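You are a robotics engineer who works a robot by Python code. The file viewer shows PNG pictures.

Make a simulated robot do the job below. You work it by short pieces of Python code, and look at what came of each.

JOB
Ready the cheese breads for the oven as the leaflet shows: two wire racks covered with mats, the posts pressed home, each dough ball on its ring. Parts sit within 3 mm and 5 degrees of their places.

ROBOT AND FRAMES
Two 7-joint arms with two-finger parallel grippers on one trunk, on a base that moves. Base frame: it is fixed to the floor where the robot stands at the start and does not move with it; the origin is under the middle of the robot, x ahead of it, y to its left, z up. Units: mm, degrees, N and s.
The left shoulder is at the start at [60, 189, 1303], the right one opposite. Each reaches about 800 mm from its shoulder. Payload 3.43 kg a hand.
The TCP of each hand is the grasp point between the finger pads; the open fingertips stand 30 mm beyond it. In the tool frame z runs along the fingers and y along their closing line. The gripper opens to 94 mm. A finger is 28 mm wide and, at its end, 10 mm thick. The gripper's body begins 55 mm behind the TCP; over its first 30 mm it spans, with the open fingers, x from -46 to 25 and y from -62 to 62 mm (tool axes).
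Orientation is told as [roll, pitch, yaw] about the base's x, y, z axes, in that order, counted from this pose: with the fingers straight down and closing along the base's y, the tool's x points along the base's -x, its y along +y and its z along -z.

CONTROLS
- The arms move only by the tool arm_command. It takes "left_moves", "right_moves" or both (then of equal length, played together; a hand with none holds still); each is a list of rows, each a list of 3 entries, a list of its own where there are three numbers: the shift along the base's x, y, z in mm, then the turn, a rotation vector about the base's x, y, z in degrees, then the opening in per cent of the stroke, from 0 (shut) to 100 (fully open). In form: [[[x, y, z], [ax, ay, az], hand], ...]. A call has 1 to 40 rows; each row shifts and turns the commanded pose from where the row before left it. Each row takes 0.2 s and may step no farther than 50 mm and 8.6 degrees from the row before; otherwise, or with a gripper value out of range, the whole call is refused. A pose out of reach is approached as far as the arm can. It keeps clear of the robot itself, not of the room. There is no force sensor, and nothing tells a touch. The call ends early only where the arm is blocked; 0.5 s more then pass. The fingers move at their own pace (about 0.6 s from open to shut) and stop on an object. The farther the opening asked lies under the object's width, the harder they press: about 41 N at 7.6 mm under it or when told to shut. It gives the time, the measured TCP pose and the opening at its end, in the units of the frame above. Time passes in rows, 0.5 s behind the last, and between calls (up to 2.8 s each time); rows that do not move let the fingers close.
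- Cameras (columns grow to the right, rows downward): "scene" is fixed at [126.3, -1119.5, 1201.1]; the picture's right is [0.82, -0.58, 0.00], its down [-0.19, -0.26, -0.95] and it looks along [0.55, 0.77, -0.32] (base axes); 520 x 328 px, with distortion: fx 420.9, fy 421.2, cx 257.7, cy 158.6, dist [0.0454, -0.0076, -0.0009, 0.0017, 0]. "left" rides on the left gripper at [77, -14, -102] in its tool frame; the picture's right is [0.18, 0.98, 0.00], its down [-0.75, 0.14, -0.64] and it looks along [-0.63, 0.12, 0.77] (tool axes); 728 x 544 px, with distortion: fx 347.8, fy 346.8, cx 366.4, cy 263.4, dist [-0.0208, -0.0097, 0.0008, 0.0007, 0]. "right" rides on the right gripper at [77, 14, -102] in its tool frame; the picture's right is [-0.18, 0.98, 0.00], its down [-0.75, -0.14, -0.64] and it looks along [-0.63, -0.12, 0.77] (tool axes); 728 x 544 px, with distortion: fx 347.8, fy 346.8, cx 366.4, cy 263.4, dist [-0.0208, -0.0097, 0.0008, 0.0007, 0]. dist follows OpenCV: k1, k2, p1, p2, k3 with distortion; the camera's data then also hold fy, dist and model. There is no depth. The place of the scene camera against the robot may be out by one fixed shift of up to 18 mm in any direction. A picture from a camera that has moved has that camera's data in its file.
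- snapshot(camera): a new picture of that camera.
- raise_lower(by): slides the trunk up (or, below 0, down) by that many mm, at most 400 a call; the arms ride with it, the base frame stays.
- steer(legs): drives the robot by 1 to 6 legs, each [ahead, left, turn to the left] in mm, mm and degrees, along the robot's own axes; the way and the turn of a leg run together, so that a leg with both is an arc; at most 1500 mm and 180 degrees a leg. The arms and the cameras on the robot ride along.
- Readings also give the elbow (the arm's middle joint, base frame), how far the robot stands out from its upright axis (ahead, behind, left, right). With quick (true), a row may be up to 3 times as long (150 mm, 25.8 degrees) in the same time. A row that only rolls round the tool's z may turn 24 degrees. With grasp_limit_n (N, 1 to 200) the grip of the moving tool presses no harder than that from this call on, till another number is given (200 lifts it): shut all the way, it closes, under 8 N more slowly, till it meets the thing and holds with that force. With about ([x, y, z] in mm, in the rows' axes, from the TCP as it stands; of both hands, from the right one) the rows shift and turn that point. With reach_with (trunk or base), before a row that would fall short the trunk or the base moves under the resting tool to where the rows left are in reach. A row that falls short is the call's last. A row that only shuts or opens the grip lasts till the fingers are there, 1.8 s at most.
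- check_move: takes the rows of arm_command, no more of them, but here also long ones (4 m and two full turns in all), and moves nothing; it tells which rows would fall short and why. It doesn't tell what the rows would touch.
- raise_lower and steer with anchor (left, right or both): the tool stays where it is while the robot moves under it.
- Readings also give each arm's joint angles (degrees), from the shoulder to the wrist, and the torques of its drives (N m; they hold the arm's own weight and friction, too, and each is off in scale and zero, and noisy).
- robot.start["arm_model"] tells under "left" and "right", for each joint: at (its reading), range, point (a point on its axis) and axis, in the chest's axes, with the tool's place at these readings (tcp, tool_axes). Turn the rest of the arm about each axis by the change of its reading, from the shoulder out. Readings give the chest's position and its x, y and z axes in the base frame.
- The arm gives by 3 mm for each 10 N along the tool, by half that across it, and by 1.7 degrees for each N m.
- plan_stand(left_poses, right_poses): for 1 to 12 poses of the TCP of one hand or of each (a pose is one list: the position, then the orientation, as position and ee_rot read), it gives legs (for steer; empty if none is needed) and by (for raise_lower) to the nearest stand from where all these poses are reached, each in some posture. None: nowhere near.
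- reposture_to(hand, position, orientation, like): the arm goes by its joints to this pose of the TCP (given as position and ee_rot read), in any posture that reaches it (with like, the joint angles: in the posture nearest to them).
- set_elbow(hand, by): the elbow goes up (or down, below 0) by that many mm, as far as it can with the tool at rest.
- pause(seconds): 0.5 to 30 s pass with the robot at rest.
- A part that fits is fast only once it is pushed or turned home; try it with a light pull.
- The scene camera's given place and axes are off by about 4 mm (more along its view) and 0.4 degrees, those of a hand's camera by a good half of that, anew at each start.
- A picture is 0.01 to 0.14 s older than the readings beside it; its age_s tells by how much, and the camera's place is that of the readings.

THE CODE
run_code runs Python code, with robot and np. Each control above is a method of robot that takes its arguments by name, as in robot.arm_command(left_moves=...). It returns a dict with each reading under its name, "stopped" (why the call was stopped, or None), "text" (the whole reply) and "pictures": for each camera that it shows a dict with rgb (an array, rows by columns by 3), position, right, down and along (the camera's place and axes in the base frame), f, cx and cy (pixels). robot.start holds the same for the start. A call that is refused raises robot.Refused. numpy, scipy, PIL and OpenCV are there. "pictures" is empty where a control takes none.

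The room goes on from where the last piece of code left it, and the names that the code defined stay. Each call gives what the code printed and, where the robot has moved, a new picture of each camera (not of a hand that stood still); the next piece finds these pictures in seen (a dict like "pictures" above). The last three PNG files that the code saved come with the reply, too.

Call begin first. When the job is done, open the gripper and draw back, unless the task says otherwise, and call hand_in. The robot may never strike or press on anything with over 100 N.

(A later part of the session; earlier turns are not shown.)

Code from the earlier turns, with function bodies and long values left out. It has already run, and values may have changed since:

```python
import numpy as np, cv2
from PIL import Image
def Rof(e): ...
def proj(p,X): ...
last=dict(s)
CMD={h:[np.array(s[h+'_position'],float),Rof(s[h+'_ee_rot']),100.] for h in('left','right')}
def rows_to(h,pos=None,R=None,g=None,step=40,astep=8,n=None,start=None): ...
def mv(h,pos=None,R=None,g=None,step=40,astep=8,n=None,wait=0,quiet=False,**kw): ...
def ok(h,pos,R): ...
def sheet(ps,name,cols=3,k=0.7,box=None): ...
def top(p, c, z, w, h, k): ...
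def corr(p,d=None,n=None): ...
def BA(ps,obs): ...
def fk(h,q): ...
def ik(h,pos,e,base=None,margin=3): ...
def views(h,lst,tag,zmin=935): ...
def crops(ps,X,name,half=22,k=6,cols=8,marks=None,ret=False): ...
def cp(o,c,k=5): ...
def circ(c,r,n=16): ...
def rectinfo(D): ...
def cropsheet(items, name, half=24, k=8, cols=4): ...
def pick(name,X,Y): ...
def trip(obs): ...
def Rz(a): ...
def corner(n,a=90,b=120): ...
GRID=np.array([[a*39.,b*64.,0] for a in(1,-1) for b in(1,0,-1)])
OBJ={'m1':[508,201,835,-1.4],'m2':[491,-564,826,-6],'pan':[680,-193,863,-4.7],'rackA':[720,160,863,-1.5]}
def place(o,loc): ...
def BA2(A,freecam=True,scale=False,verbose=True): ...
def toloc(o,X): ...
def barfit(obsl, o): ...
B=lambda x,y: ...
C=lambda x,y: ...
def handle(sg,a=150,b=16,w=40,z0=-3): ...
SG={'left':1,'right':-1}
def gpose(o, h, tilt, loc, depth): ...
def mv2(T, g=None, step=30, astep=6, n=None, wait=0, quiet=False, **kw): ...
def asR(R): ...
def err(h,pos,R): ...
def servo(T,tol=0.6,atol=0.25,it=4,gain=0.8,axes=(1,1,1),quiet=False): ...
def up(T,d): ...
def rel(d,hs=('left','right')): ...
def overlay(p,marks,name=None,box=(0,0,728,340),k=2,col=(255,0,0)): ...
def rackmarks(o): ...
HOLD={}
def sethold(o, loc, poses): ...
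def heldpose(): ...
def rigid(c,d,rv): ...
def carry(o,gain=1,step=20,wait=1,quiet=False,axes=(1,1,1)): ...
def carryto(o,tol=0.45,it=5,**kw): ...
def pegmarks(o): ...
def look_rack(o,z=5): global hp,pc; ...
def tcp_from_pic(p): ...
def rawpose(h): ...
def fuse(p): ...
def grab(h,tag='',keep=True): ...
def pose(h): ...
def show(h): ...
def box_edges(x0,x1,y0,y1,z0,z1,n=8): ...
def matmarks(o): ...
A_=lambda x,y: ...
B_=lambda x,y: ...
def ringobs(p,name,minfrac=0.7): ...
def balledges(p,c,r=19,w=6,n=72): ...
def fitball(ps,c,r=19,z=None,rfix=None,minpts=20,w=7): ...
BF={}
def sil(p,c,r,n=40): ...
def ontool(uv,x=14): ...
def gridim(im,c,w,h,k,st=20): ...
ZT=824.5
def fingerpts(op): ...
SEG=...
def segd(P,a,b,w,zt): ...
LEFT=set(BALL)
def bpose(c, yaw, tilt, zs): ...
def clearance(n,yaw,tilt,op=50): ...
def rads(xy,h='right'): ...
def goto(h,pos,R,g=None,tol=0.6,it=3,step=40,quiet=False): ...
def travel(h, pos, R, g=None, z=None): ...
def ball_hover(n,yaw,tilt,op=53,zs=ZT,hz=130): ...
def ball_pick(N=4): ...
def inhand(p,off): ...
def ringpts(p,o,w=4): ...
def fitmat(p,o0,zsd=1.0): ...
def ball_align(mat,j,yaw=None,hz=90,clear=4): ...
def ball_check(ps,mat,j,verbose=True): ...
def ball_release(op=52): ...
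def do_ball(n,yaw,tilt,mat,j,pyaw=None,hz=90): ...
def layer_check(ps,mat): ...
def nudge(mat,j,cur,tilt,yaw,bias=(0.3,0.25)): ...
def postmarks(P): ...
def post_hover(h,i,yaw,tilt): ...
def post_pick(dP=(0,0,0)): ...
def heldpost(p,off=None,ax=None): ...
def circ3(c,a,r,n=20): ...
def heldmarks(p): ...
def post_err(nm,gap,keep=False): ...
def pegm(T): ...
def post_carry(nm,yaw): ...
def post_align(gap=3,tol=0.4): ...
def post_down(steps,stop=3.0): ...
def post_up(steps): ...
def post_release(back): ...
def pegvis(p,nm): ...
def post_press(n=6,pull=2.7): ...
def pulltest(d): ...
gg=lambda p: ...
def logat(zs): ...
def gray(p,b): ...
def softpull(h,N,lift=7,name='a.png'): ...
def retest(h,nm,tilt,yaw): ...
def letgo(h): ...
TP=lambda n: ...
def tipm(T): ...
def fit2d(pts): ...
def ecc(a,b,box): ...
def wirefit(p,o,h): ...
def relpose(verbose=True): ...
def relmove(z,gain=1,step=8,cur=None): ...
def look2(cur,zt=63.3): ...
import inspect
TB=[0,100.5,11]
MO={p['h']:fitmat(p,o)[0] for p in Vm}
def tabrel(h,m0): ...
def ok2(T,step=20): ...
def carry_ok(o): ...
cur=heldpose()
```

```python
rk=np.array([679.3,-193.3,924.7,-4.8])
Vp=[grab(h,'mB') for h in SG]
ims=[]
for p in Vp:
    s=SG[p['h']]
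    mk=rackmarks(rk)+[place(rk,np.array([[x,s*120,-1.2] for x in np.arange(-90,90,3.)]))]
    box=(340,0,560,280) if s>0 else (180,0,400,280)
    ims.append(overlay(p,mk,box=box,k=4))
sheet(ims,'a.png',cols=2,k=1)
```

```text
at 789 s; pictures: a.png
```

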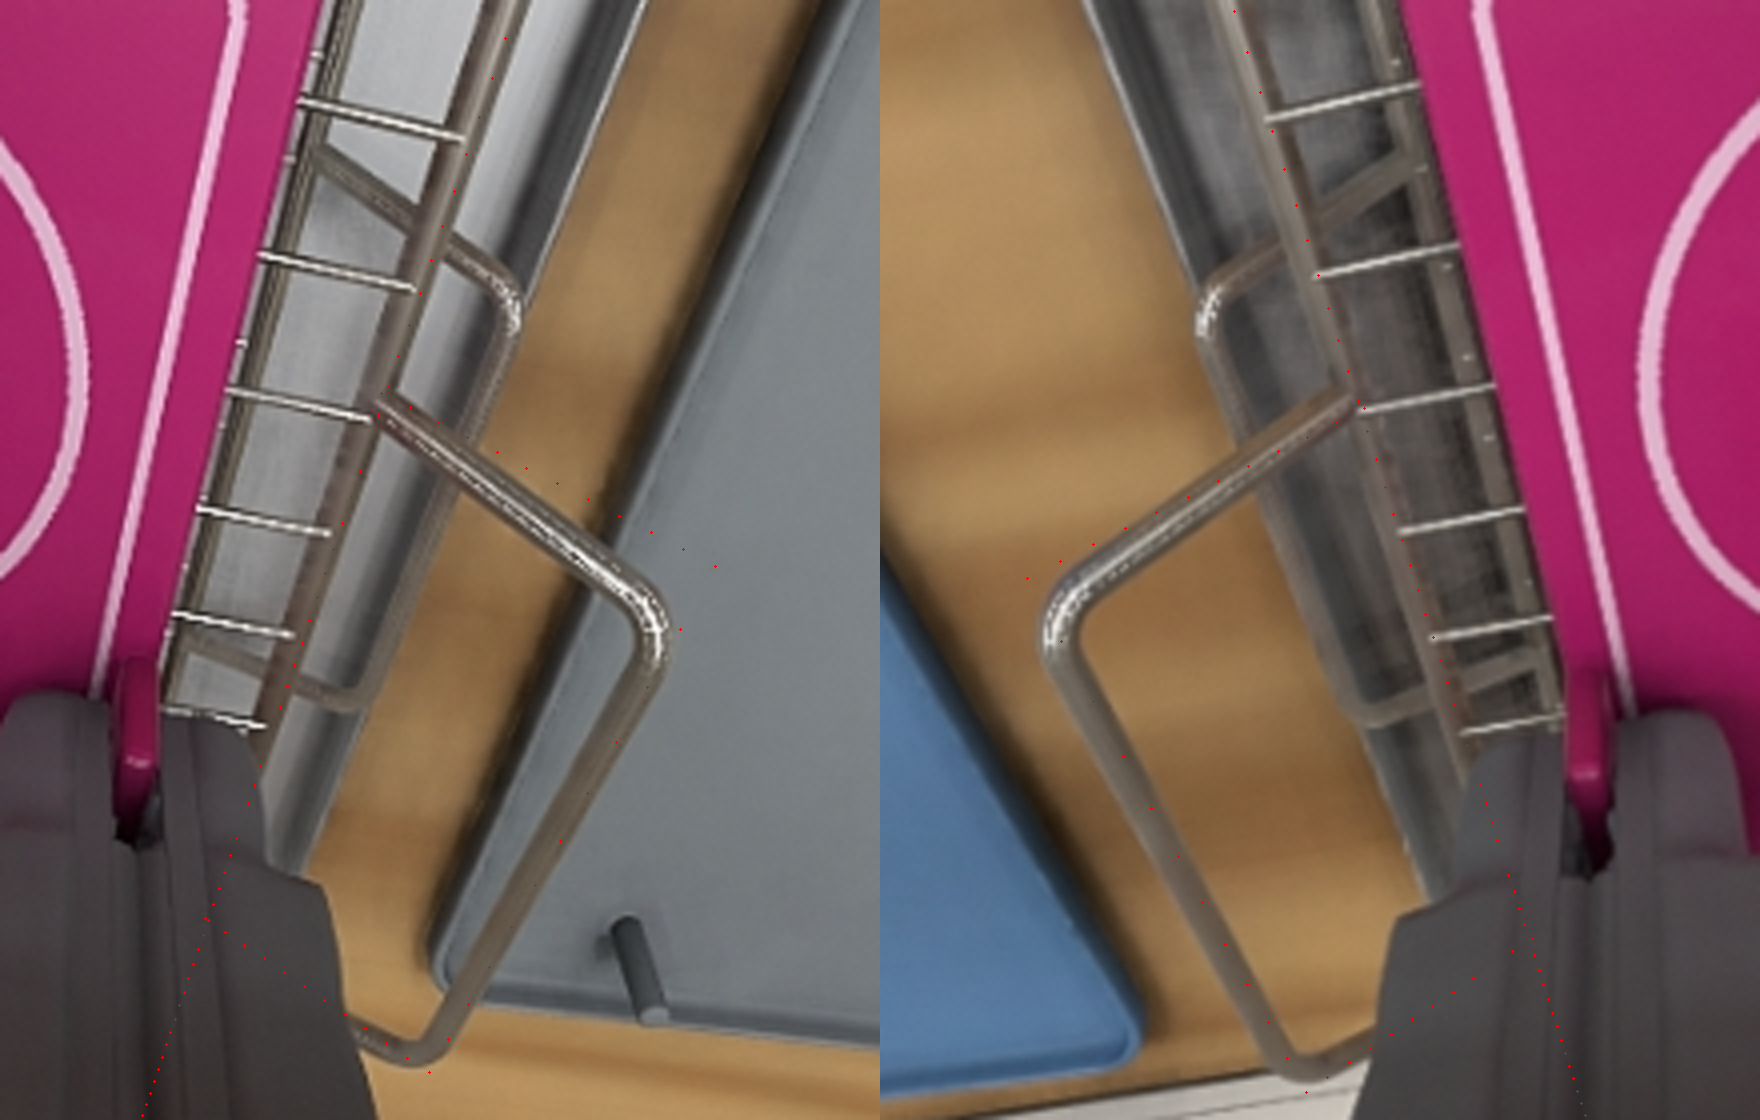

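```python
carryto([679.3,-193.3,932.5,-4.9],step=5)
def meshview(zm=924.7,name='a.png',k=10):
    ims=[];out={}
    cur=heldpose()[0]
    for h in SG:
        p=grab(h,keep=False); q=corr(p); m,nn,sd=fitmat(p,cur,zsd=1.0); s=SG[h]
        xs=np.arange(-80,10,1/k); ys=np.arange(95,135,1/k)
        X,Y=np.meshgrid(xs,ys); dz=zm-cur[2]
        P=place(m,np.c_[X.ravel(),s*Y.ravel(),np.full(X.size,dz)])
        uv=proj(q,P).astype(np.float32).reshape(*X.shape,2)
        im=cv2.remap(p['rgb'],uv[...,0],uv[...,1],cv2.INTER_CUBIC)
        g=im.astype(float).mean(2); prof=g[(ys>108)&(ys<115)].mean(0)
        from scipy.signal import find_peaks
        from scipy.ndimage import gaussian_filter1d as gf
        d=gf(prof,2)-gf(prof,15); pk,_=find_peaks(d,height=10,distance=6*k)
        print(h,m,'wires x',xs[pk].round(1))
        for x in range(-80,10,10): cv2.line(im,(int((x+80)*k),0),(int((x+80)*k),25),(0,255,0),1); cv2.putText(im,str(x),(int((x+80)*k)+2,20),0,0.5,(0,255,0),1)
        for x in range(0,im.shape[1],12): cv2.circle(im,(x,int((120-95)*k)),1,(255,0,0),-1)
        ims.append(im)
    Image.fromarray(np.vstack(ims)).save(name)
meshview()
```

```text
held [ 678.43 -193.28  932.84   -4.67] err [ 0.87 -0.02 -0.34 -0.23] roll 0.44 L 202.4
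held [ 678.86 -193.71  932.36   -4.81] err [ 0.44  0.41  0.14 -0.09] roll 0.1 L 201.7
left [ 679.61 -194.52  931.25   -4.69] wires x [-73.5 -61.9 -50.4 -37.5 -24.8 -12. ]
right [ 677.94 -193.23  932.95   -4.77] wires x [-72.1 -63.6 -50.9 -38.1 -25.4 -12.7]
at 791 s; pictures: scene, right, left, a.png
```

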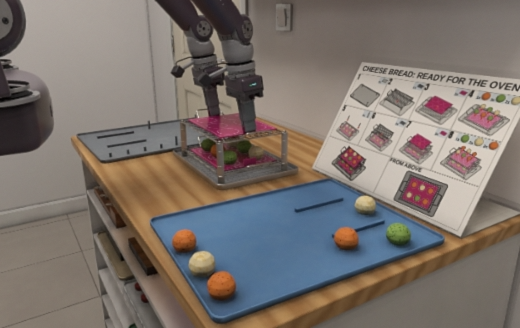

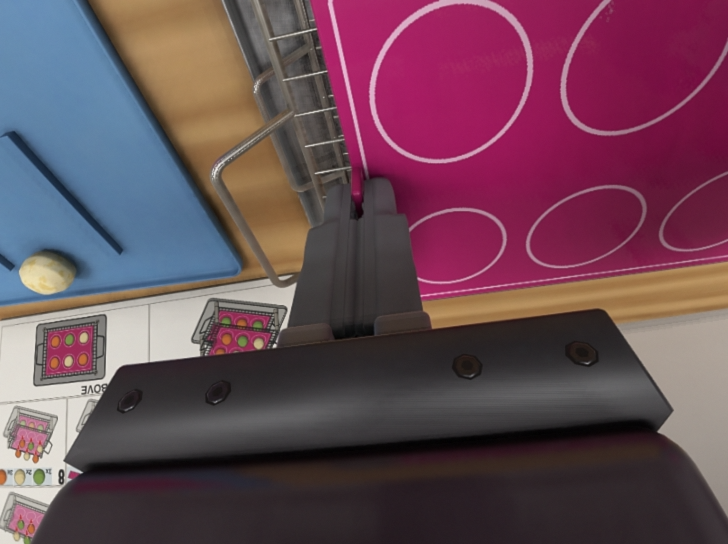

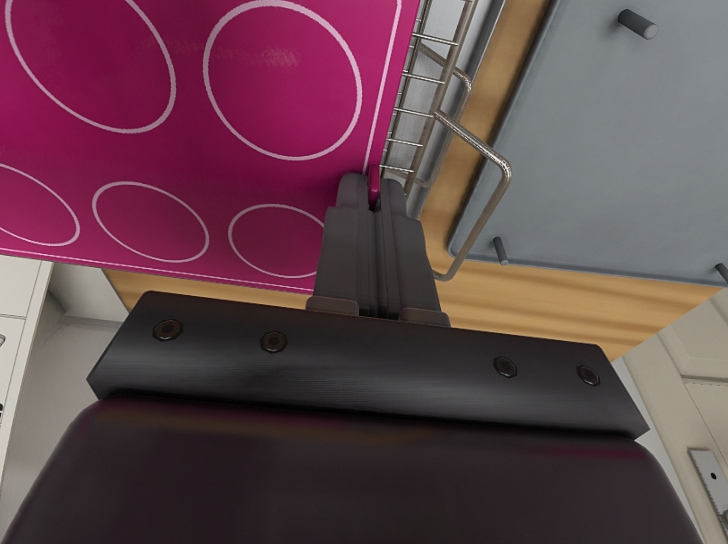

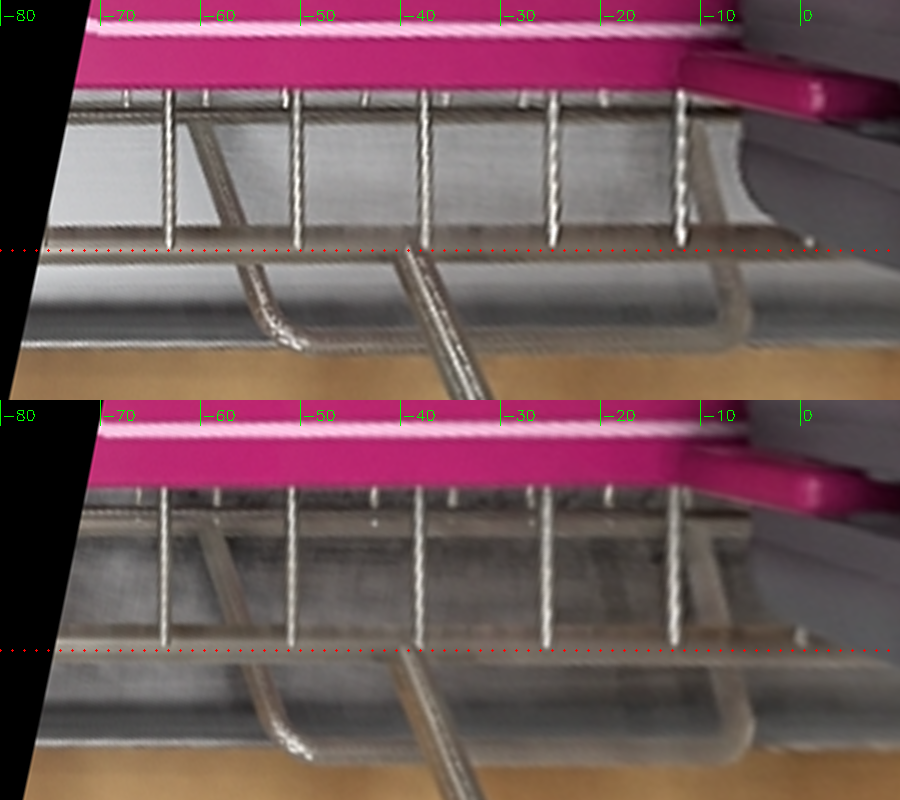

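```python
mv2(rel([0.6,0,-2]),n=1,wait=1,quiet=True)
for i in range(4):
    print(heldpose(),[last[h+'_joint torques'][:4] for h in SG],CMD['left'][0][2],CMD['right'][0][2])
    mv2(rel(-1),n=1,wait=1,quiet=True)
print(heldpose(),[last[h+'_joint torques'][:4] for h in SG])
meshview()
```

```text
(array([ 679.67, -192.54,  929.73,   -4.74]), np.float64(0.10853873230387841), np.float64(202.34838526700614)) [[-2.71, -18.53, -14.74, -6.67], [-2.21, -16.87, -10.76, -5.38]] 964.2185939456194 964.7134001341532
(array([ 680.03, -192.71,  929.45,   -4.77]), np.float64(0.09809168963621633), np.float64(202.38785861009578)) [[-1.47, -19.22, -14.22, -5.99], [-2.79, -17.43, -10.89, -5.11]] 963.2185939456194 963.7134001341532
(array([ 680.15, -193.46,  928.71,   -5.05]), np.float64(0.05334335868834234), np.float64(200.59635948278464)) [[-2.16, -19.4, -14.69, -6.45], [-3.27, -17.47, -10.63, -4.68]] 962.2185939456194 962.7134001341532
(array([ 679.94, -192.71,  927.82,   -4.82]), np.float64(-0.38165348819459544), np.float64(201.98247311413292)) [[-2.38, -18.41, -15.12, -6.93], [-2.93, -16.41, -10.24, -4.51]] 961.2185939456194 961.7134001341532
(array([ 679.9 , -192.79,  928.53,   -4.83]), np.float64(0.005500618828548519), np.float64(201.83351808155788)) [[-3.17, -18.62, -13.95, -5.67], [-4.66, -14.02, -8.97, -4.13]]
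left [ 680.64 -193.44  928.62   -4.51] wires x [-73.8 -62.  -50.4 -37.5 -24.5 -11.7]
right [ 679.41 -192.16  928.6    -4.6 ] wires x [-73.4 -64.6 -51.8 -38.8 -25.9 -13. ]
at 794 s; pictures: scene, right, left, a.png
```

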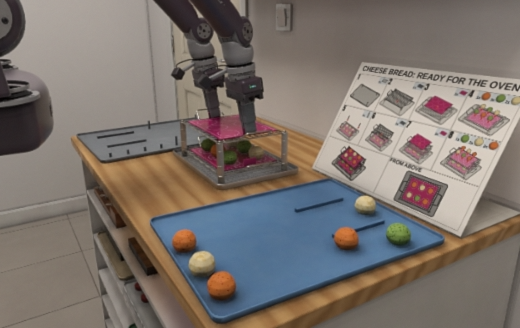

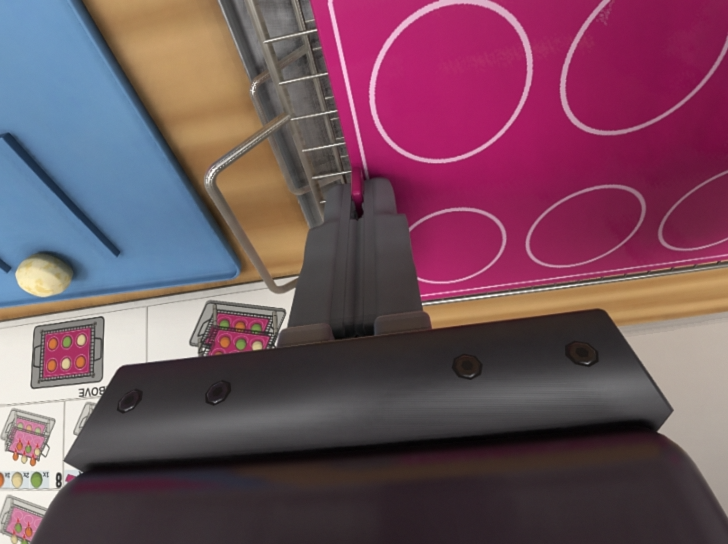

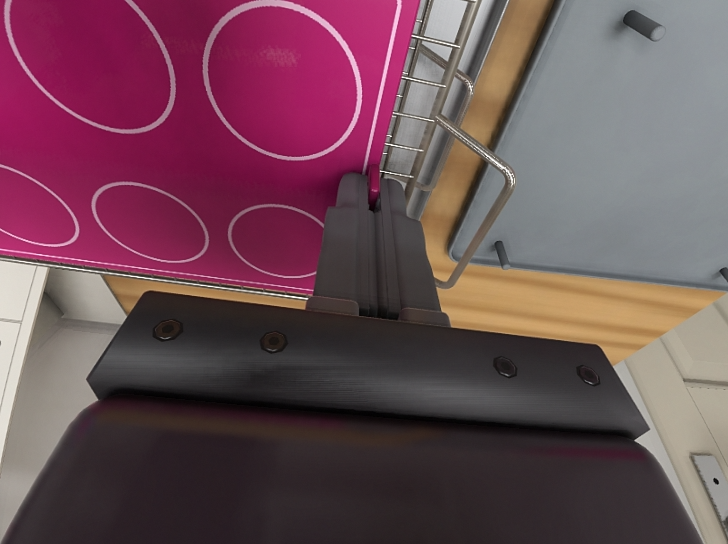

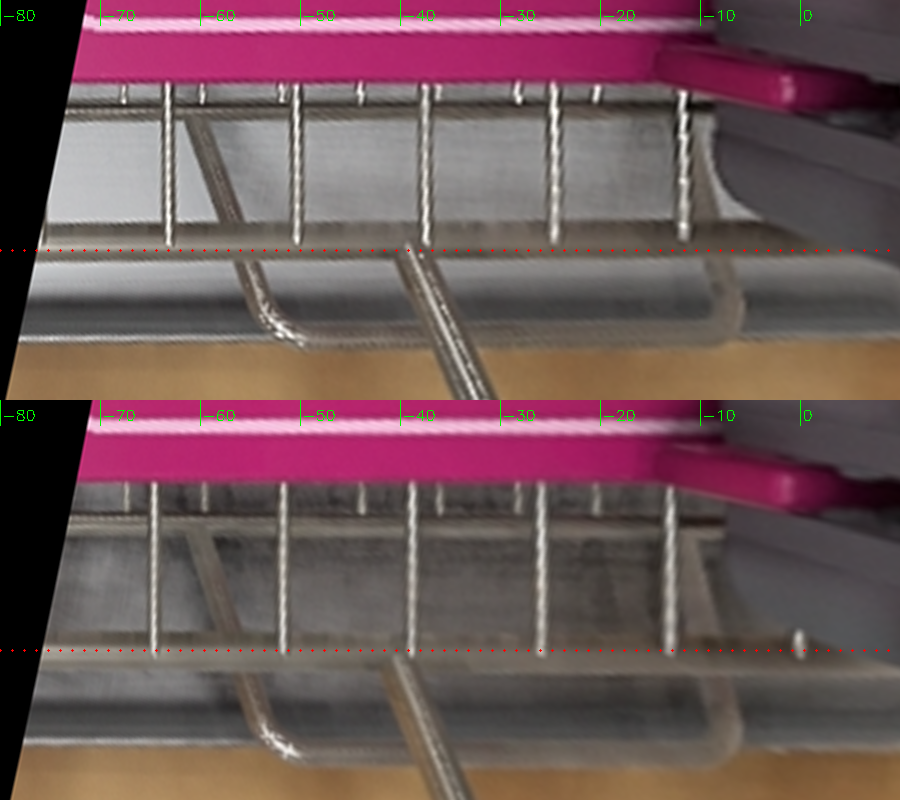

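```python
mv2(rel(1.5),n=1,wait=1,quiet=True)
print(heldpose())
mv2(rel(0),g=16,n=1,wait=3)
mv2(rel(24),step=6,wait=1,quiet=True)
mv2(rel(40),step=20,g=40,wait=1)
OBJ['mB']=np.array([679.9,-192.8,928.3,-4.7]); MAT2=False
for h in SG: print(h,fitmat(grab(h,'mB'),OBJ['mB']))
```

```text
(array([ 680.07, -192.95,  928.57,   -4.82]), np.float64(0.036430242205755296), np.float64(201.81541371909395))
left pos [683.48 -95.48 961.78] rot [ 0.2  -9.05 -4.44] open 15.0 | cmd [682.74 -95.28 961.72]
right pos [ 667.6  -294.11  962.9 ] rot [ 0.18 -8.95 -4.49] open 14.9 | cmd [ 667.84 -296.93  962.21]
left pos [ 683.5   -94.15 1026.84] rot [ 0.13 -9.04 -4.46] open 37.3 | cmd [ 682.74  -95.28 1025.72]
right pos [ 668.24 -294.84 1026.24] rot [ 0.17 -8.88 -4.49] open 37.4 | cmd [ 667.84 -296.93 1026.21]
left (array([ 680.68, -194.04,  927.74,   -4.55]), 318, np.float64(0.08201788292355132))
right (array([ 679.7 , -193.99,  929.19,   -4.63]), 315, np.float64(0.07562673804368714))
at 799 s; pictures: scene, right, left
```

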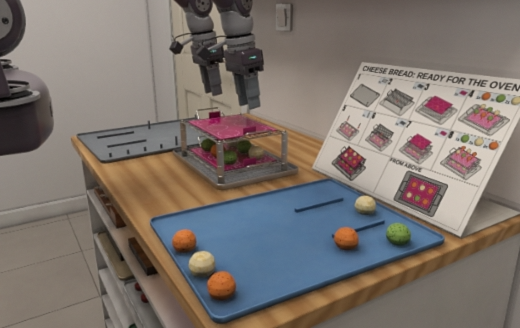

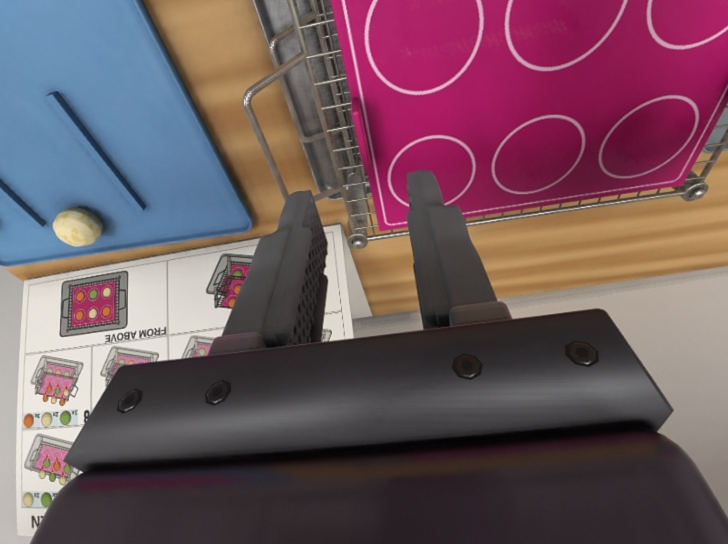

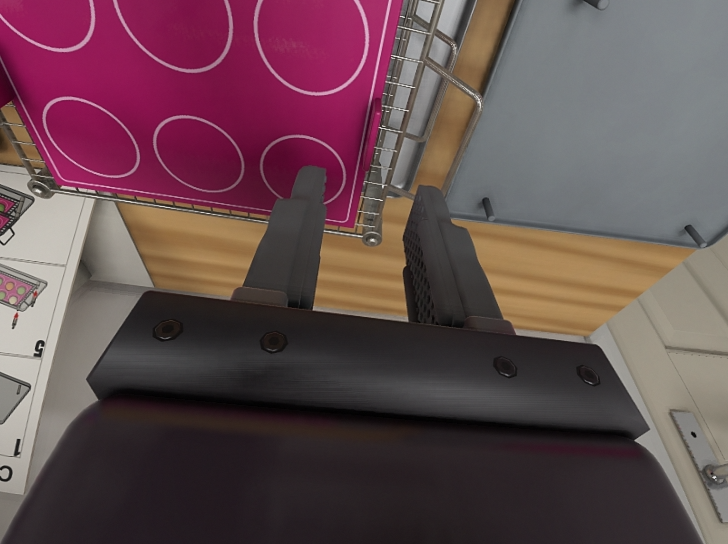

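```python
V=[grab(h,'mB') for h in SG]
for xl,zl,tl in [(590,1030,-4)]:
    T={h:(place([xl,-193.3+(680-xl)*0.084,zl,-4.8],[0,SG[h]*110,0]),Rz(-4.8)@Rof([0,tl,0])) for h in SG}
    if ok2(T):
        mv2(T,g=70,wait=1,quiet=True); V+= [grab(h,'mB') for h in SG]
def tipsheet(items,name='a.png',k=12,half=14,dz=0.0):
    ims=[]
    for p,n in items:
        m,nn,sd=fitmat(p,OBJ['mB'],zsd=2); q=corr(p); c=corner(n)
        xs=np.arange(-half,half,1/k); X,Y=np.meshgrid(xs,xs)
        P=place(m,np.c_[c[0]-Y.ravel(),c[1]-X.ravel(),np.full(X.size,dz)])
        uv=proj(q,P).astype(np.float32).reshape(*X.shape,2)
        im=cv2.remap(p['rgb'],uv[...,0],uv[...,1],cv2.INTER_CUBIC)
        cv2.circle(im,(half*k,half*k),2,(255,0,0),-1); cv2.circle(im,(half*k,half*k),3*k,(255,0,0),1)
        cv2.putText(im,p['h']+n,(2,14),0,0.5,(255,255,0),1); ims.append(im)
    sheet(ims,name,cols=4,k=1)
tipsheet([(V[0],'FL'),(V[1],'FL'),(V[0],'FR'),(V[1],'FR'),(V[2],'NL'),(V[3],'NR'),(V[2],'FR'),(V[3],'FL')])
```

```text
at 800 s; pictures: scene, right, left, a.png
```

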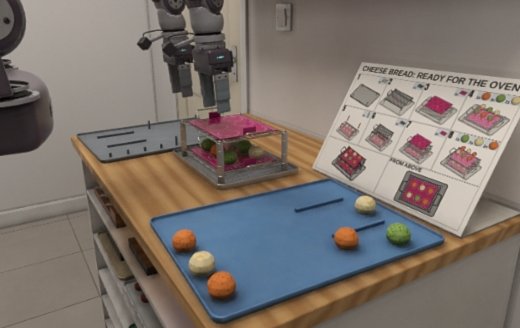

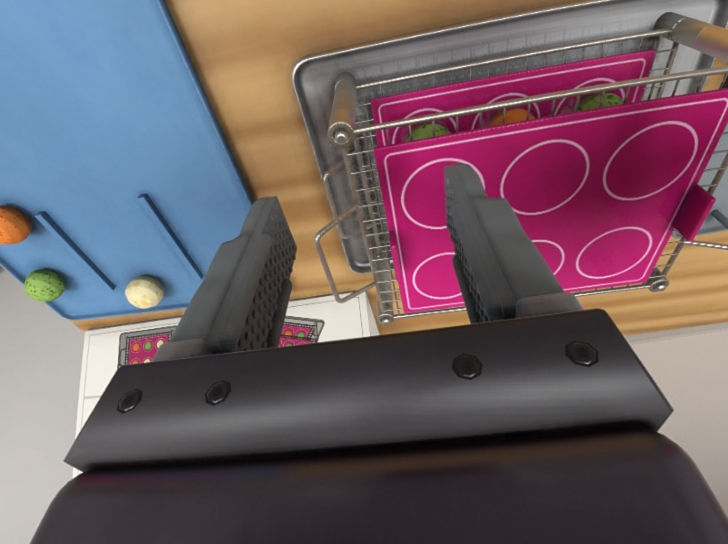

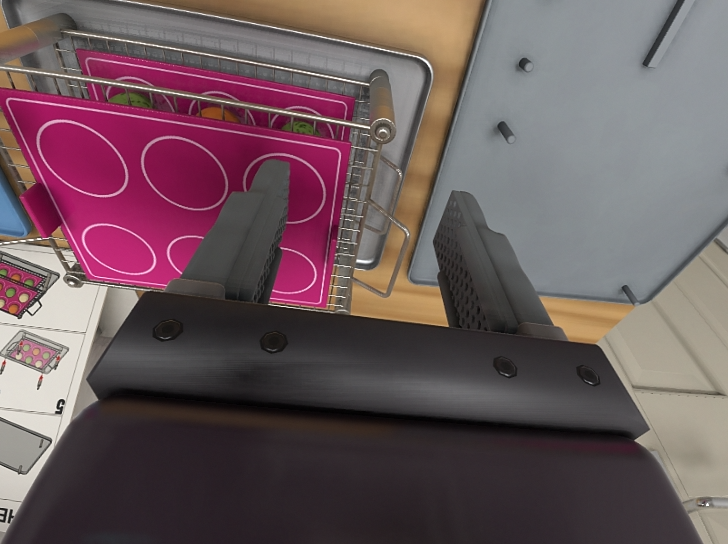

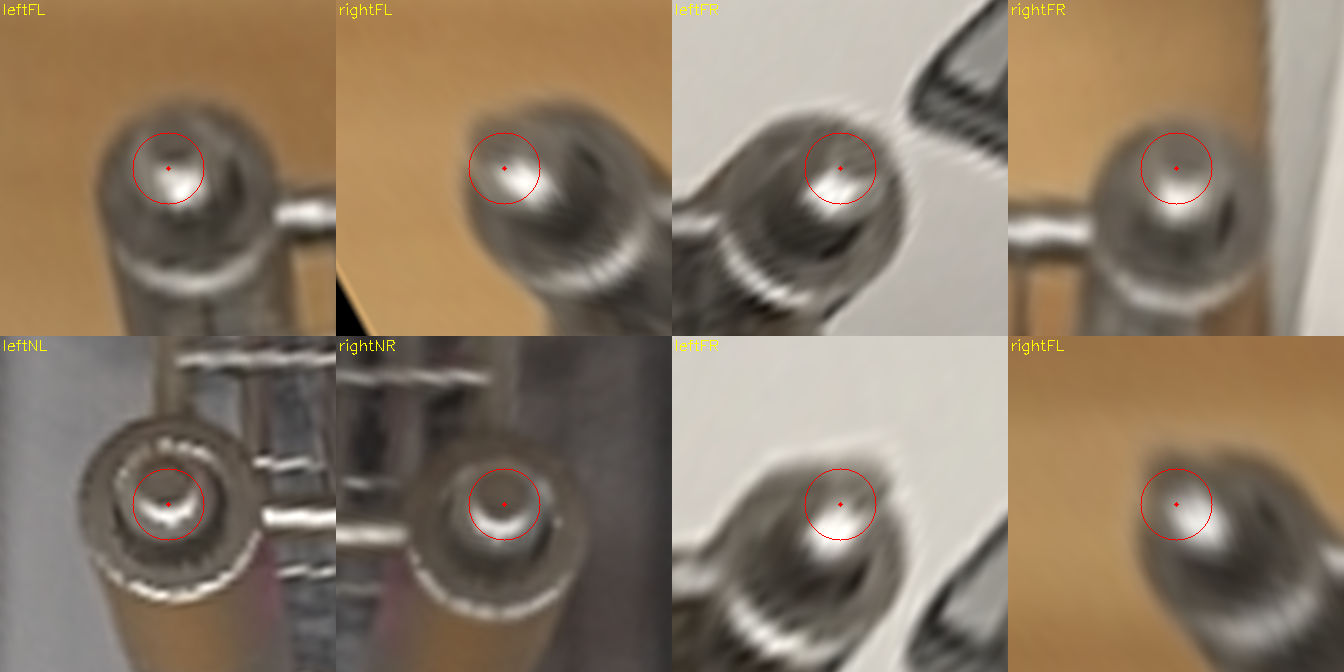

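```python
PL=(np.array([470,60,1080.]),Rz(5)@Rof([0,-10,0]))
mv('left',CMD['left'][0]+[0,0,30],quiet=True)
if ok('left',*PL): mv('left',*PL,g=100)
OBJ['mB']=np.mean([fitmat(p,OBJ['mB'],zsd=2)[0] for p in V if p['h']=='right'],0); OBJ['mB'][2]=928.2; print(OBJ['mB'], last['robot x, y, heading'],last['chest position'])
for j in range(6):
    tgt=place(OBJ['mB'],GRID[j])+[0,0,15.5]
    for yaw in (round(min(rads(tgt)[1],15)),):
        s=''
        for tl in (-4,-8,-12,-16,-20):
            P,R=bpose(tgt,yaw,tl,928.2)
            a=ik('right',P,R); b=ik('right',P+[0,0,100],R); s+=f' {tl}:{a[0]}/{b[0]} q6 {a[1][5]:.0f}/{b[1][5]:.0f} |'
        print(j,tgt.round(),yaw,s)
for n in sorted(LEFT):
    c=BF[n]['c']; print(n,c,rads(c))
    for yaw in (-100,-90,-75,-60,-45,-30,-15,0,15):
        s=''
        for tl in (-8,-14,-20):
            P,R=bpose([*c[:2],ZT+15],yaw,tl,ZT); a=ik('right',P,R); b=ik('right',P+[0,0,170],R)
            s+=f' {tl}: cl {clearance(n,yaw,tl):.0f} ik {a[0]}/{b[0]} q6 {a[1][5]:.0f}/{b[1][5]:.0f} |'
        print('   ',yaw,s)
```

```text
left pos [ 472.22   61.87 1079.72] rot [-0.34 -9.78  4.93] open 93.9 | cmd [ 470.   60. 1080.]
[ 679.72 -193.23  928.2    -4.56] [89.7, -249.4, -2.8] [94.2, -249.6, 1201.1]
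0 [ 724. -133.  944.] 15  -4:55.8/71.6 q6 52/52 | -8:40.5/55.7 q6 52/52 | -12:25.4/39.8 q6 52/52 | -16:10.6/24.0 q6 52/52 | -20:0.0/8.4 q6 50/52 |
1 [ 719. -196.  944.] 15  -4:35.1/53.5 q6 52/52 | -8:19.1/37.1 q6 52/52 | -12:3.3/20.6 q6 52/52 | -16:0.0/4.2 q6 46/52 | -20:0.0/0.0 q6 37/48 |
2 [ 714. -260.  944.] 15  -4:18.6/39.1 q6 52/52 | -8:2.2/22.4 q6 52/52 | -12:0.0/5.6 q6 46/52 | -16:0.0/0.0 q6 37/47 | -20:0.0/0.0 q6 29/40 |
3 [ 646. -126.  944.] 15  -4:15.8/36.8 q6 52/52 | -8:0.1/20.8 q6 52/52 | -12:0.0/4.9 q6 44/52 | -16:0.0/0.0 q6 37/48 | -20:0.0/0.0 q6 30/41 |
4 [ 641. -190.  944.] 15  -4:0.0/18.6 q6 51/52 | -8:0.0/2.1 q6 43/52 | -12:0.0/0.0 q6 36/47 | -16:0.0/0.0 q6 28/40 | -20:0.0/0.0 q6 22/33 |
5 [ 636. -254.  944.] 15  -4:0.0/3.9 q6 44/52 | -8:0.0/0.0 q6 37/48 | -12:0.0/0.0 q6 29/41 | -16:0.0/0.0 q6 22/35 | -20:0.0/0.0 q6 14/28 |
cC [ 735.58 -612.35  840.65] (np.float64(619.3263984031239), np.float64(-16.051682089094122))
    -100  -8: cl -2 ik 40.5/56.2 q6 52/52 | -14: cl -2 ik 35.9/56.6 q6 -63/52 | -20: cl -2 ik 32.6/58.7 q6 -67/52 |
    -90  -8: cl -2 ik 35.3/50.4 q6 52/52 | -14: cl -1 ik 31.8/46.4 q6 52/52 | -20: cl -1 ik 21.9/44.1 q6 -64/52 |
    -75  -8: cl -3 ik 27.8/42.1 q6 52/52 | -14: cl -1 ik 18.5/31.6 q6 52/52 | -20: cl 1 ik 6.4/22.7 q6 -61/52 |
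    -60  -8: cl -3 ik 21.4/35.0 q6 52/52 | -14: cl 0 ik 7.0/18.6 q6 52/52 | -20: cl 1 ik 0.0/3.4 q6 47/52 |
    -45  -8: cl 0 ik 16.5/29.5 q6 52/52 | -14: cl 0 ik 0.0/8.4 q6 50/52 | -20: cl 3 ik 0.0/0.0 q6 36/46 |
    -30  -8: cl 6 ik 13.4/26.0 q6 52/52 | -14: cl 6 ik 0.0/2.1 q6 47/52 | -20: cl 6 ik 0.0/0.0 q6 31/42 |
    -15  -8: cl 11 ik 12.5/25.0 q6 52/52 | -14: cl 11 ik 0.0/0.1 q6 43/52 | -20: cl 11 ik 0.0/0.0 q6 29/40 |
    0  -8: cl 10 ik 13.8/26.5 q6 52/52 | -14: cl 10 ik 0.0/2.8 q6 47/52 | -20: cl 10 ik 0.0/0.0 q6 32/43 |
    15  -8: cl 8 ik 17.2/30.3 q6 52/52 | -14: cl 8 ik 0.0/9.9 q6 52/52 | -20: cl 8 ik 0.0/0.0 q6 39/48 |
cD [ 369.75 -611.16  839.85] (np.float64(285.52464346915076), np.float64(-36.554766000105694))
    -100  -8: cl 3 ik 0.0/0.0 q6 -13/19 | -14: cl 3 ik 0.0/0.0 q6 -19/-19 | -20: cl 3 ik 0.0/0.0 q6 -25/-22 |
    -90  -8: cl 2 ik 0.0/0.0 q6 -15/17 | -14: cl 2 ik 0.0/0.0 q6 -22/-16 | -20: cl 2 ik 0.0/0.0 q6 -28/-19 |
    -75  -8: cl -3 ik 0.0/0.0 q6 -17/15 | -14: cl -1 ik 0.0/0.0 q6 -25/12 | -20: cl 1 ik 0.0/0.0 q6 -33/-15 |
    -60  -8: cl -2 ik 0.0/0.0 q6 -18/12 | -14: cl -3 ik 0.0/0.0 q6 -28/9 | -20: cl -2 ik 0.0/0.0 q6 -39/-11 |
    -45  -8: cl -4 ik 0.0/0.0 q6 -17/12 | -14: cl -3 ik 0.0/0.0 q6 -30/5 | -20: cl -3 ik 0.0/0.0 q6 -40/-7 |
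    -30  -8: cl -4 ik 0.0/0.0 q6 -17/11 | -14: cl -3 ik 0.0/0.0 q6 -29/4 | -20: cl -4 ik 0.0/0.0 q6 -38/3 |
    -15  -8: cl -4 ik 0.0/0.0 q6 -18/12 | -14: cl -3 ik 0.0/0.0 q6 -24/8 | -20: cl -3 ik 0.0/0.0 q6 -35/10 |
    0  -8: cl -3 ik 0.0/0.0 q6 -14/14 | -14: cl -3 ik 0.0/0.0 q6 -20/13 | -20: cl -2 ik 0.0/0.0 q6 -29/16 |
    15  -8: cl -3 ik 0.0/0.0 q6 -12/17 | -14: cl -4 ik 0.0/0.0 q6 -17/18 | -20: cl -3 ik 0.0/0.0 q6 19/21 |
gB [ 691.95 -724.09  839.11] (np.float64(619.9152382415682), np.float64(-27.1603101453263))
    -100  -8: cl 13 ik 35.4/50.3 q6 52/52 | -14: cl 13 ik 31.5/45.8 q6 52/52 | -20: cl 13 ik 21.5/43.0 q6 -64/52 |
    -90  -8: cl 12 ik 30.3/44.8 q6 52/52 | -14: cl 12 ik 22.5/35.9 q6 52/52 | -20: cl 12 ik 11.1/28.7 q6 -61/52 |
    -75  -8: cl 4 ik 23.6/37.2 q6 52/52 | -14: cl 4 ik 10.5/22.3 q6 52/52 | -20: cl 5 ik 0.0/8.6 q6 -51/52 |
    -60  -8: cl -2 ik 18.3/31.3 q6 52/52 | -14: cl 0 ik 1.0/11.3 q6 52/52 | -20: cl 3 ik 0.0/0.0 q6 38/48 |
    -45  -8: cl -2 ik 14.7/27.3 q6 52/52 | -14: cl -1 ik 0.0/3.9 q6 46/52 | -20: cl 1 ik 0.0/0.0 q6 33/43 |
    -30  -8: cl -3 ik 13.3/25.6 q6 52/52 | -14: cl -2 ik 0.0/0.8 q6 44/52 | -20: cl -2 ik 0.0/0.0 q6 29/40 |
    -15  -8: cl -4 ik 14.0/26.4 q6 52/52 | -14: cl -3 ik 0.0/2.3 q6 45/52 | -20: cl -3 ik 0.0/0.0 q6 30/42 |
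    0  -8: cl -4 ik 16.8/29.6 q6 52/52 | -14: cl -3 ik 0.0/8.3 q6 50/52 | -20: cl -3 ik 0.0/0.0 q6 37/46 |
    15  -8: cl -4 ik 21.6/35.0 q6 52/52 | -14: cl -4 ik 6.8/18.1 q6 52/52 | -20: cl -4 ik 0.0/2.3 q6 48/52 |
oA [ 607.93 -684.3   839.21] (np.float64(527.0066401575016), np.float64(-27.482168285017497))
    -100  -8: cl 20 ik 0.0/1.9 q6 39/52 | -14: cl 20 ik 0.0/0.0 q6 -38/51 | -20: cl 20 ik 0.0/0.0 q6 -40/51 |
    -90  -8: cl 15 ik 0.0/0.0 q6 37/50 | -14: cl 15 ik 0.0/0.0 q6 -33/47 | -20: cl 15 ik 0.0/0.0 q6 -33/45 |
    -75  -8: cl 7 ik 0.0/0.0 q6 34/47 | -14: cl 7 ik 0.0/0.0 q6 -27/42 | -20: cl 7 ik 0.0/0.0 q6 -25/38 |
    -60  -8: cl 0 ik 0.0/0.0 q6 31/45 | -14: cl 1 ik 0.0/0.0 q6 22/37 | -20: cl 1 ik 0.0/0.0 q6 -17/30 |
    -45  -8: cl -3 ik 0.0/0.0 q6 29/43 | -14: cl -3 ik 0.0/0.0 q6 18/34 | -20: cl -3 ik 0.0/0.0 q6 -10/25 |
    -30  -8: cl -3 ik 0.0/0.0 q6 28/43 | -14: cl -3 ik 0.0/0.0 q6 17/33 | -20: cl -2 ik 0.0/0.0 q6 6/22 |
    -15  -8: cl -3 ik 0.0/0.0 q6 29/44 | -14: cl -3 ik 0.0/0.0 q6 18/34 | -20: cl -3 ik 0.0/0.0 q6 9/24 |
    0  -8: cl -3 ik 0.0/0.0 q6 30/45 | -14: cl -2 ik 0.0/0.0 q6 21/37 | -20: cl -0 ik 0.0/0.0 q6 15/29 |
    15  -8: cl -1 ik 0.0/0.0 q6 33/48 | -14: cl 0 ik 0.0/0.0 q6 27/41 | -20: cl 2 ik 0.0/0.0 q6 23/36 |
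oC [ 378.04 -531.47  839.94] (np.float64(254.24582784858816), np.float64(-20.818646799708787))
    -100  -8: cl 3 ik 0.0/0.0 q6 -15/19 | -14: cl 3 ik 0.0/0.0 q6 -18/-21 | -20: cl 3 ik 0.0/0.0 q6 -22/-26 |
    -90  -8: cl 2 ik 0.0/0.0 q6 -16/17 | -14: cl 2 ik 0.0/0.0 q6 -21/-18 | -20: cl 3 ik 0.0/0.0 q6 -26/-23 |
    -75  -8: cl -3 ik 0.0/0.0 q6 -19/16 | -14: cl -1 ik 0.0/0.0 q6 -27/16 | -20: cl 1 ik 0.0/0.0 q6 -31/-19 |
    -60  -8: cl -2 ik 0.0/0.0 q6 -21/13 | -14: cl -2 ik 0.0/0.0 q6 -30/13 | -20: cl -2 ik 0.0/0.0 q6 -39/-16 |
    -45  -8: cl -3 ik 0.0/0.0 q6 -18/11 | -14: cl -3 ik 0.0/0.0 q6 -30/8 | -20: cl -2 ik 0.0/0.0 q6 -44/-13 |
    -30  -8: cl -4 ik 0.0/0.0 q6 -23/7 | -14: cl -3 ik 0.0/0.0 q6 -30/-4 | -20: cl -3 ik 0.0/0.0 q6 -43/-12 |
    -15  -8: cl -4 ik 0.0/0.0 q6 -22/6 | -14: cl -4 ik 0.0/0.0 q6 -32/2 | -20: cl -3 ik 0.0/0.0 q6 -40/-11 |
    0  -8: cl -3 ik 0.0/0.0 q6 -22/8 | -14: cl -3 ik 0.0/0.0 q6 -29/6 | -20: cl -2 ik 13.8/0.0 q6 17/11 |
    15  -8: cl -3 ik 0.0/0.0 q6 -18/11 | -14: cl -4 ik 0.0/0.0 q6 -21/11 | -20: cl -3 ik 6.5/0.0 q6 18/15 |
oD [ 366.08 -676.59  838.45] (np.float64(326.174514111665), np.float64(-46.217198878129054))
    -100  -8: cl -1 ik 0.0/0.0 q6 -9/20 | -14: cl -1 ik 0.0/0.0 q6 -16/-18 | -20: cl -1 ik 0.0/0.0 q6 -23/-21 |
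    -90  -8: cl -2 ik 0.0/0.0 q6 -9/19 | -14: cl -1 ik 0.0/0.0 q6 -17/-15 | -20: cl -0 ik 0.0/0.0 q6 -26/-17 |
    -75  -8: cl -3 ik 0.0/0.0 q6 -10/17 | -14: cl -2 ik 0.0/0.0 q6 -19/11 | -20: cl -2 ik 0.0/0.0 q6 -29/-12 |
    -60  -8: cl -3 ik 0.0/0.0 q6 -11/15 | -14: cl -2 ik 0.0/0.0 q6 -20/6 | -20: cl -2 ik 0.0/0.0 q6 -30/-7 |
    -45  -8: cl -4 ik 0.0/0.0 q6 -12/15 | -14: cl -3 ik 0.0/0.0 q6 -22/5 | -20: cl -3 ik 0.0/0.0 q6 -31/-4 |
    -30  -8: cl -3 ik 0.0/0.0 q6 -11/16 | -14: cl -4 ik 0.0/0.0 q6 -21/10 | -20: cl -3 ik 0.0/0.0 q6 -31/7 |
    -15  -8: cl -1 ik 0.0/0.0 q6 -10/17 | -14: cl -1 ik 0.0/0.0 q6 -20/13 | -20: cl -0 ik 0.0/0.0 q6 -26/13 |
    0  -8: cl 0 ik 0.0/0.0 q6 -9/20 | -14: cl 1 ik 0.0/0.0 q6 -16/18 | -20: cl 1 ik 0.0/0.0 q6 17/19 |
    15  -8: cl -4 ik 0.0/0.0 q6 -8/23 | -14: cl -3 ik 0.0/0.0 q6 -14/23 | -20: cl -4 ik 0.0/0.0 q6 19/25 |
at 802 s; pictures: scene, left
```

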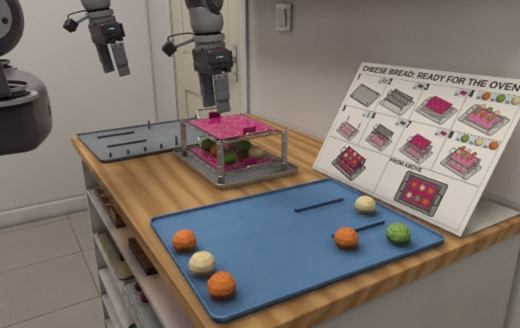

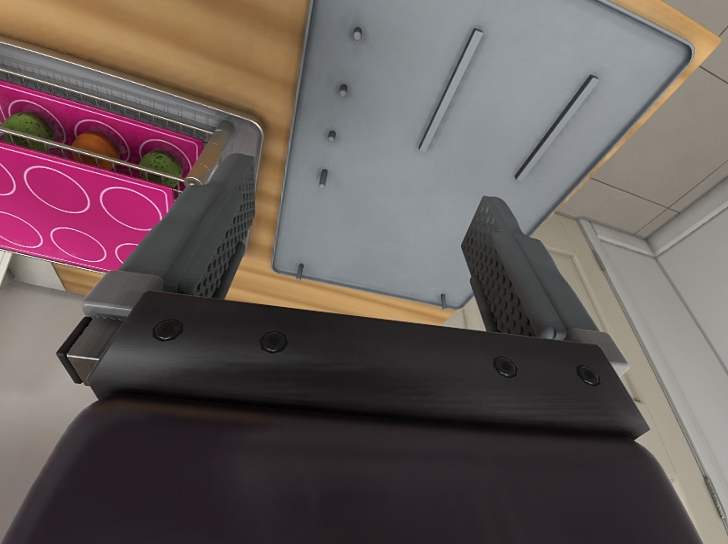

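```python
src=inspect.getsource(clearance); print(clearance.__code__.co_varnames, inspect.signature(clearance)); 
import dis
print(SEG)
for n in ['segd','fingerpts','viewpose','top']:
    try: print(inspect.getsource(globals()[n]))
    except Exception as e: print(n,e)
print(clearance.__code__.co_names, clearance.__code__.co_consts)
mv('right',CMD['right'][0]+[0,0,20],quiet=True)
travel('right',[440,-600,1010],Rz(-20)@Rof([0,-10,0]),g=100)
mv('right',n=1,wait=1)
pt=grab('right','near')
mk=[np.c_[np.linspace(s[0],s[1],60),np.full(60,s[3])] for s in SEG]+[sil(pt,BF[n]['c'],20.1) for n in LEFT]
overlay(pt,mk,name='a.png');
```

```text
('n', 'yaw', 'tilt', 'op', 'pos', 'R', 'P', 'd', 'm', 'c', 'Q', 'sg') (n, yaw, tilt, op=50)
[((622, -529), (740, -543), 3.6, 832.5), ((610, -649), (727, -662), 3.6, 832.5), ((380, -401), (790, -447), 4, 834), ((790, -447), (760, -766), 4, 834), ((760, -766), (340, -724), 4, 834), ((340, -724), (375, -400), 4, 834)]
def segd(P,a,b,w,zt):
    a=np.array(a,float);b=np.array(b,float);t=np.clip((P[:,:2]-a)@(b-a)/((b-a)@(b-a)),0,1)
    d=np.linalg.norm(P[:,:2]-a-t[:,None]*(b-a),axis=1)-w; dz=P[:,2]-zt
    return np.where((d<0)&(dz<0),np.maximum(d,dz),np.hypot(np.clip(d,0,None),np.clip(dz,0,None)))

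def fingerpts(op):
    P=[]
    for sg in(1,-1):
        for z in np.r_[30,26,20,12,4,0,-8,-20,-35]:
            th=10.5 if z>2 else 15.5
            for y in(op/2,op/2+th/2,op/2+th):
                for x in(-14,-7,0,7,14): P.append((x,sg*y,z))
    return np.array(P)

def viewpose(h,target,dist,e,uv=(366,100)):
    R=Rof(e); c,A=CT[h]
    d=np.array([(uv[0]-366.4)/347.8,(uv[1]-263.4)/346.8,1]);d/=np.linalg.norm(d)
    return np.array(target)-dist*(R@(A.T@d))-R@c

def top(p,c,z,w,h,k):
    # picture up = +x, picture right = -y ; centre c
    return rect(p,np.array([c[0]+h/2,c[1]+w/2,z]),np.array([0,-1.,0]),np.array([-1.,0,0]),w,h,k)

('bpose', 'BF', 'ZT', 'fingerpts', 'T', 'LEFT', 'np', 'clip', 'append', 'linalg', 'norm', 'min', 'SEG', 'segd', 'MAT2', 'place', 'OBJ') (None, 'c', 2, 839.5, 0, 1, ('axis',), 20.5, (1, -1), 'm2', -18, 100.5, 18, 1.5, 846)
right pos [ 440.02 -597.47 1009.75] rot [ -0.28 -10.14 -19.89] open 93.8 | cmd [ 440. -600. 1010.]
at 806 s; pictures: scene, right, a.png
```

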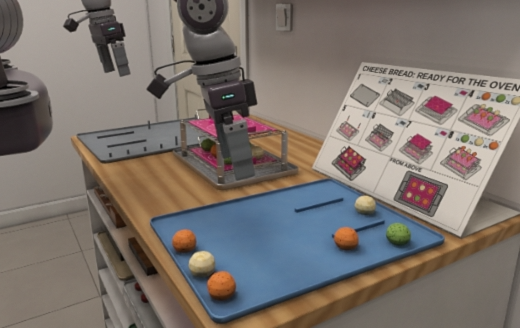

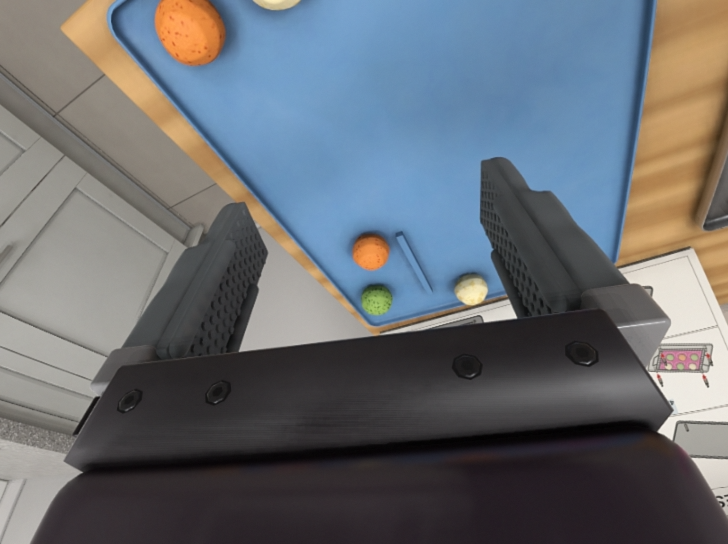

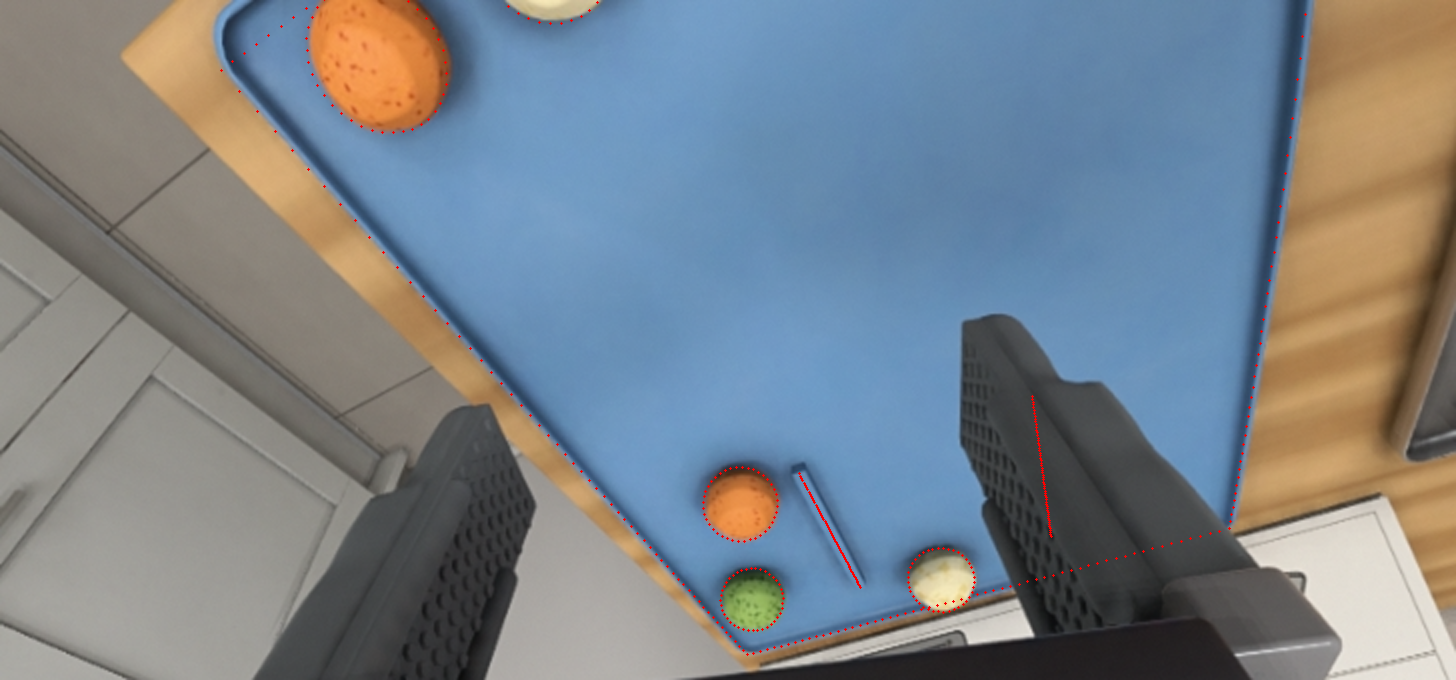

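```python
travel('right',[410,-610,990],Rz(-90)@Rof([0,0,0]),g=100)
mv('right',n=1,wait=1)
pt=grab('right','near')
im=top(corr(pt),[400,-610],833,300,240,4)
Image.fromarray(im).save('a.png'); print(im.shape,last['right_joint angles'])
for n in ('oC','cD','oD'):
    f=fitball([pt],BF[n]['c'],20.1,z=ZT+15.5,rfix=20.1,w=6); print(n,None if f is None else (f['c'],f['n']))
```

```text
right pos [ 410.37 -608.28  989.51] rot [ -0.27  -0.15 -89.89] open 93.8 | cmd [ 410. -610.  990.]
(960, 1200, 3) [28.9, 11.4, 39.2, 106.2, -0.6, 23.3, 58.6]
oC (array([ 378.81, -531.71,  840.  ]), [32])
cD (array([ 369.93, -610.95,  840.  ]), [72])
oD (array([ 366.56, -675.28,  840.  ]), [72])
at 809 s; pictures: scene, right, a.png
```

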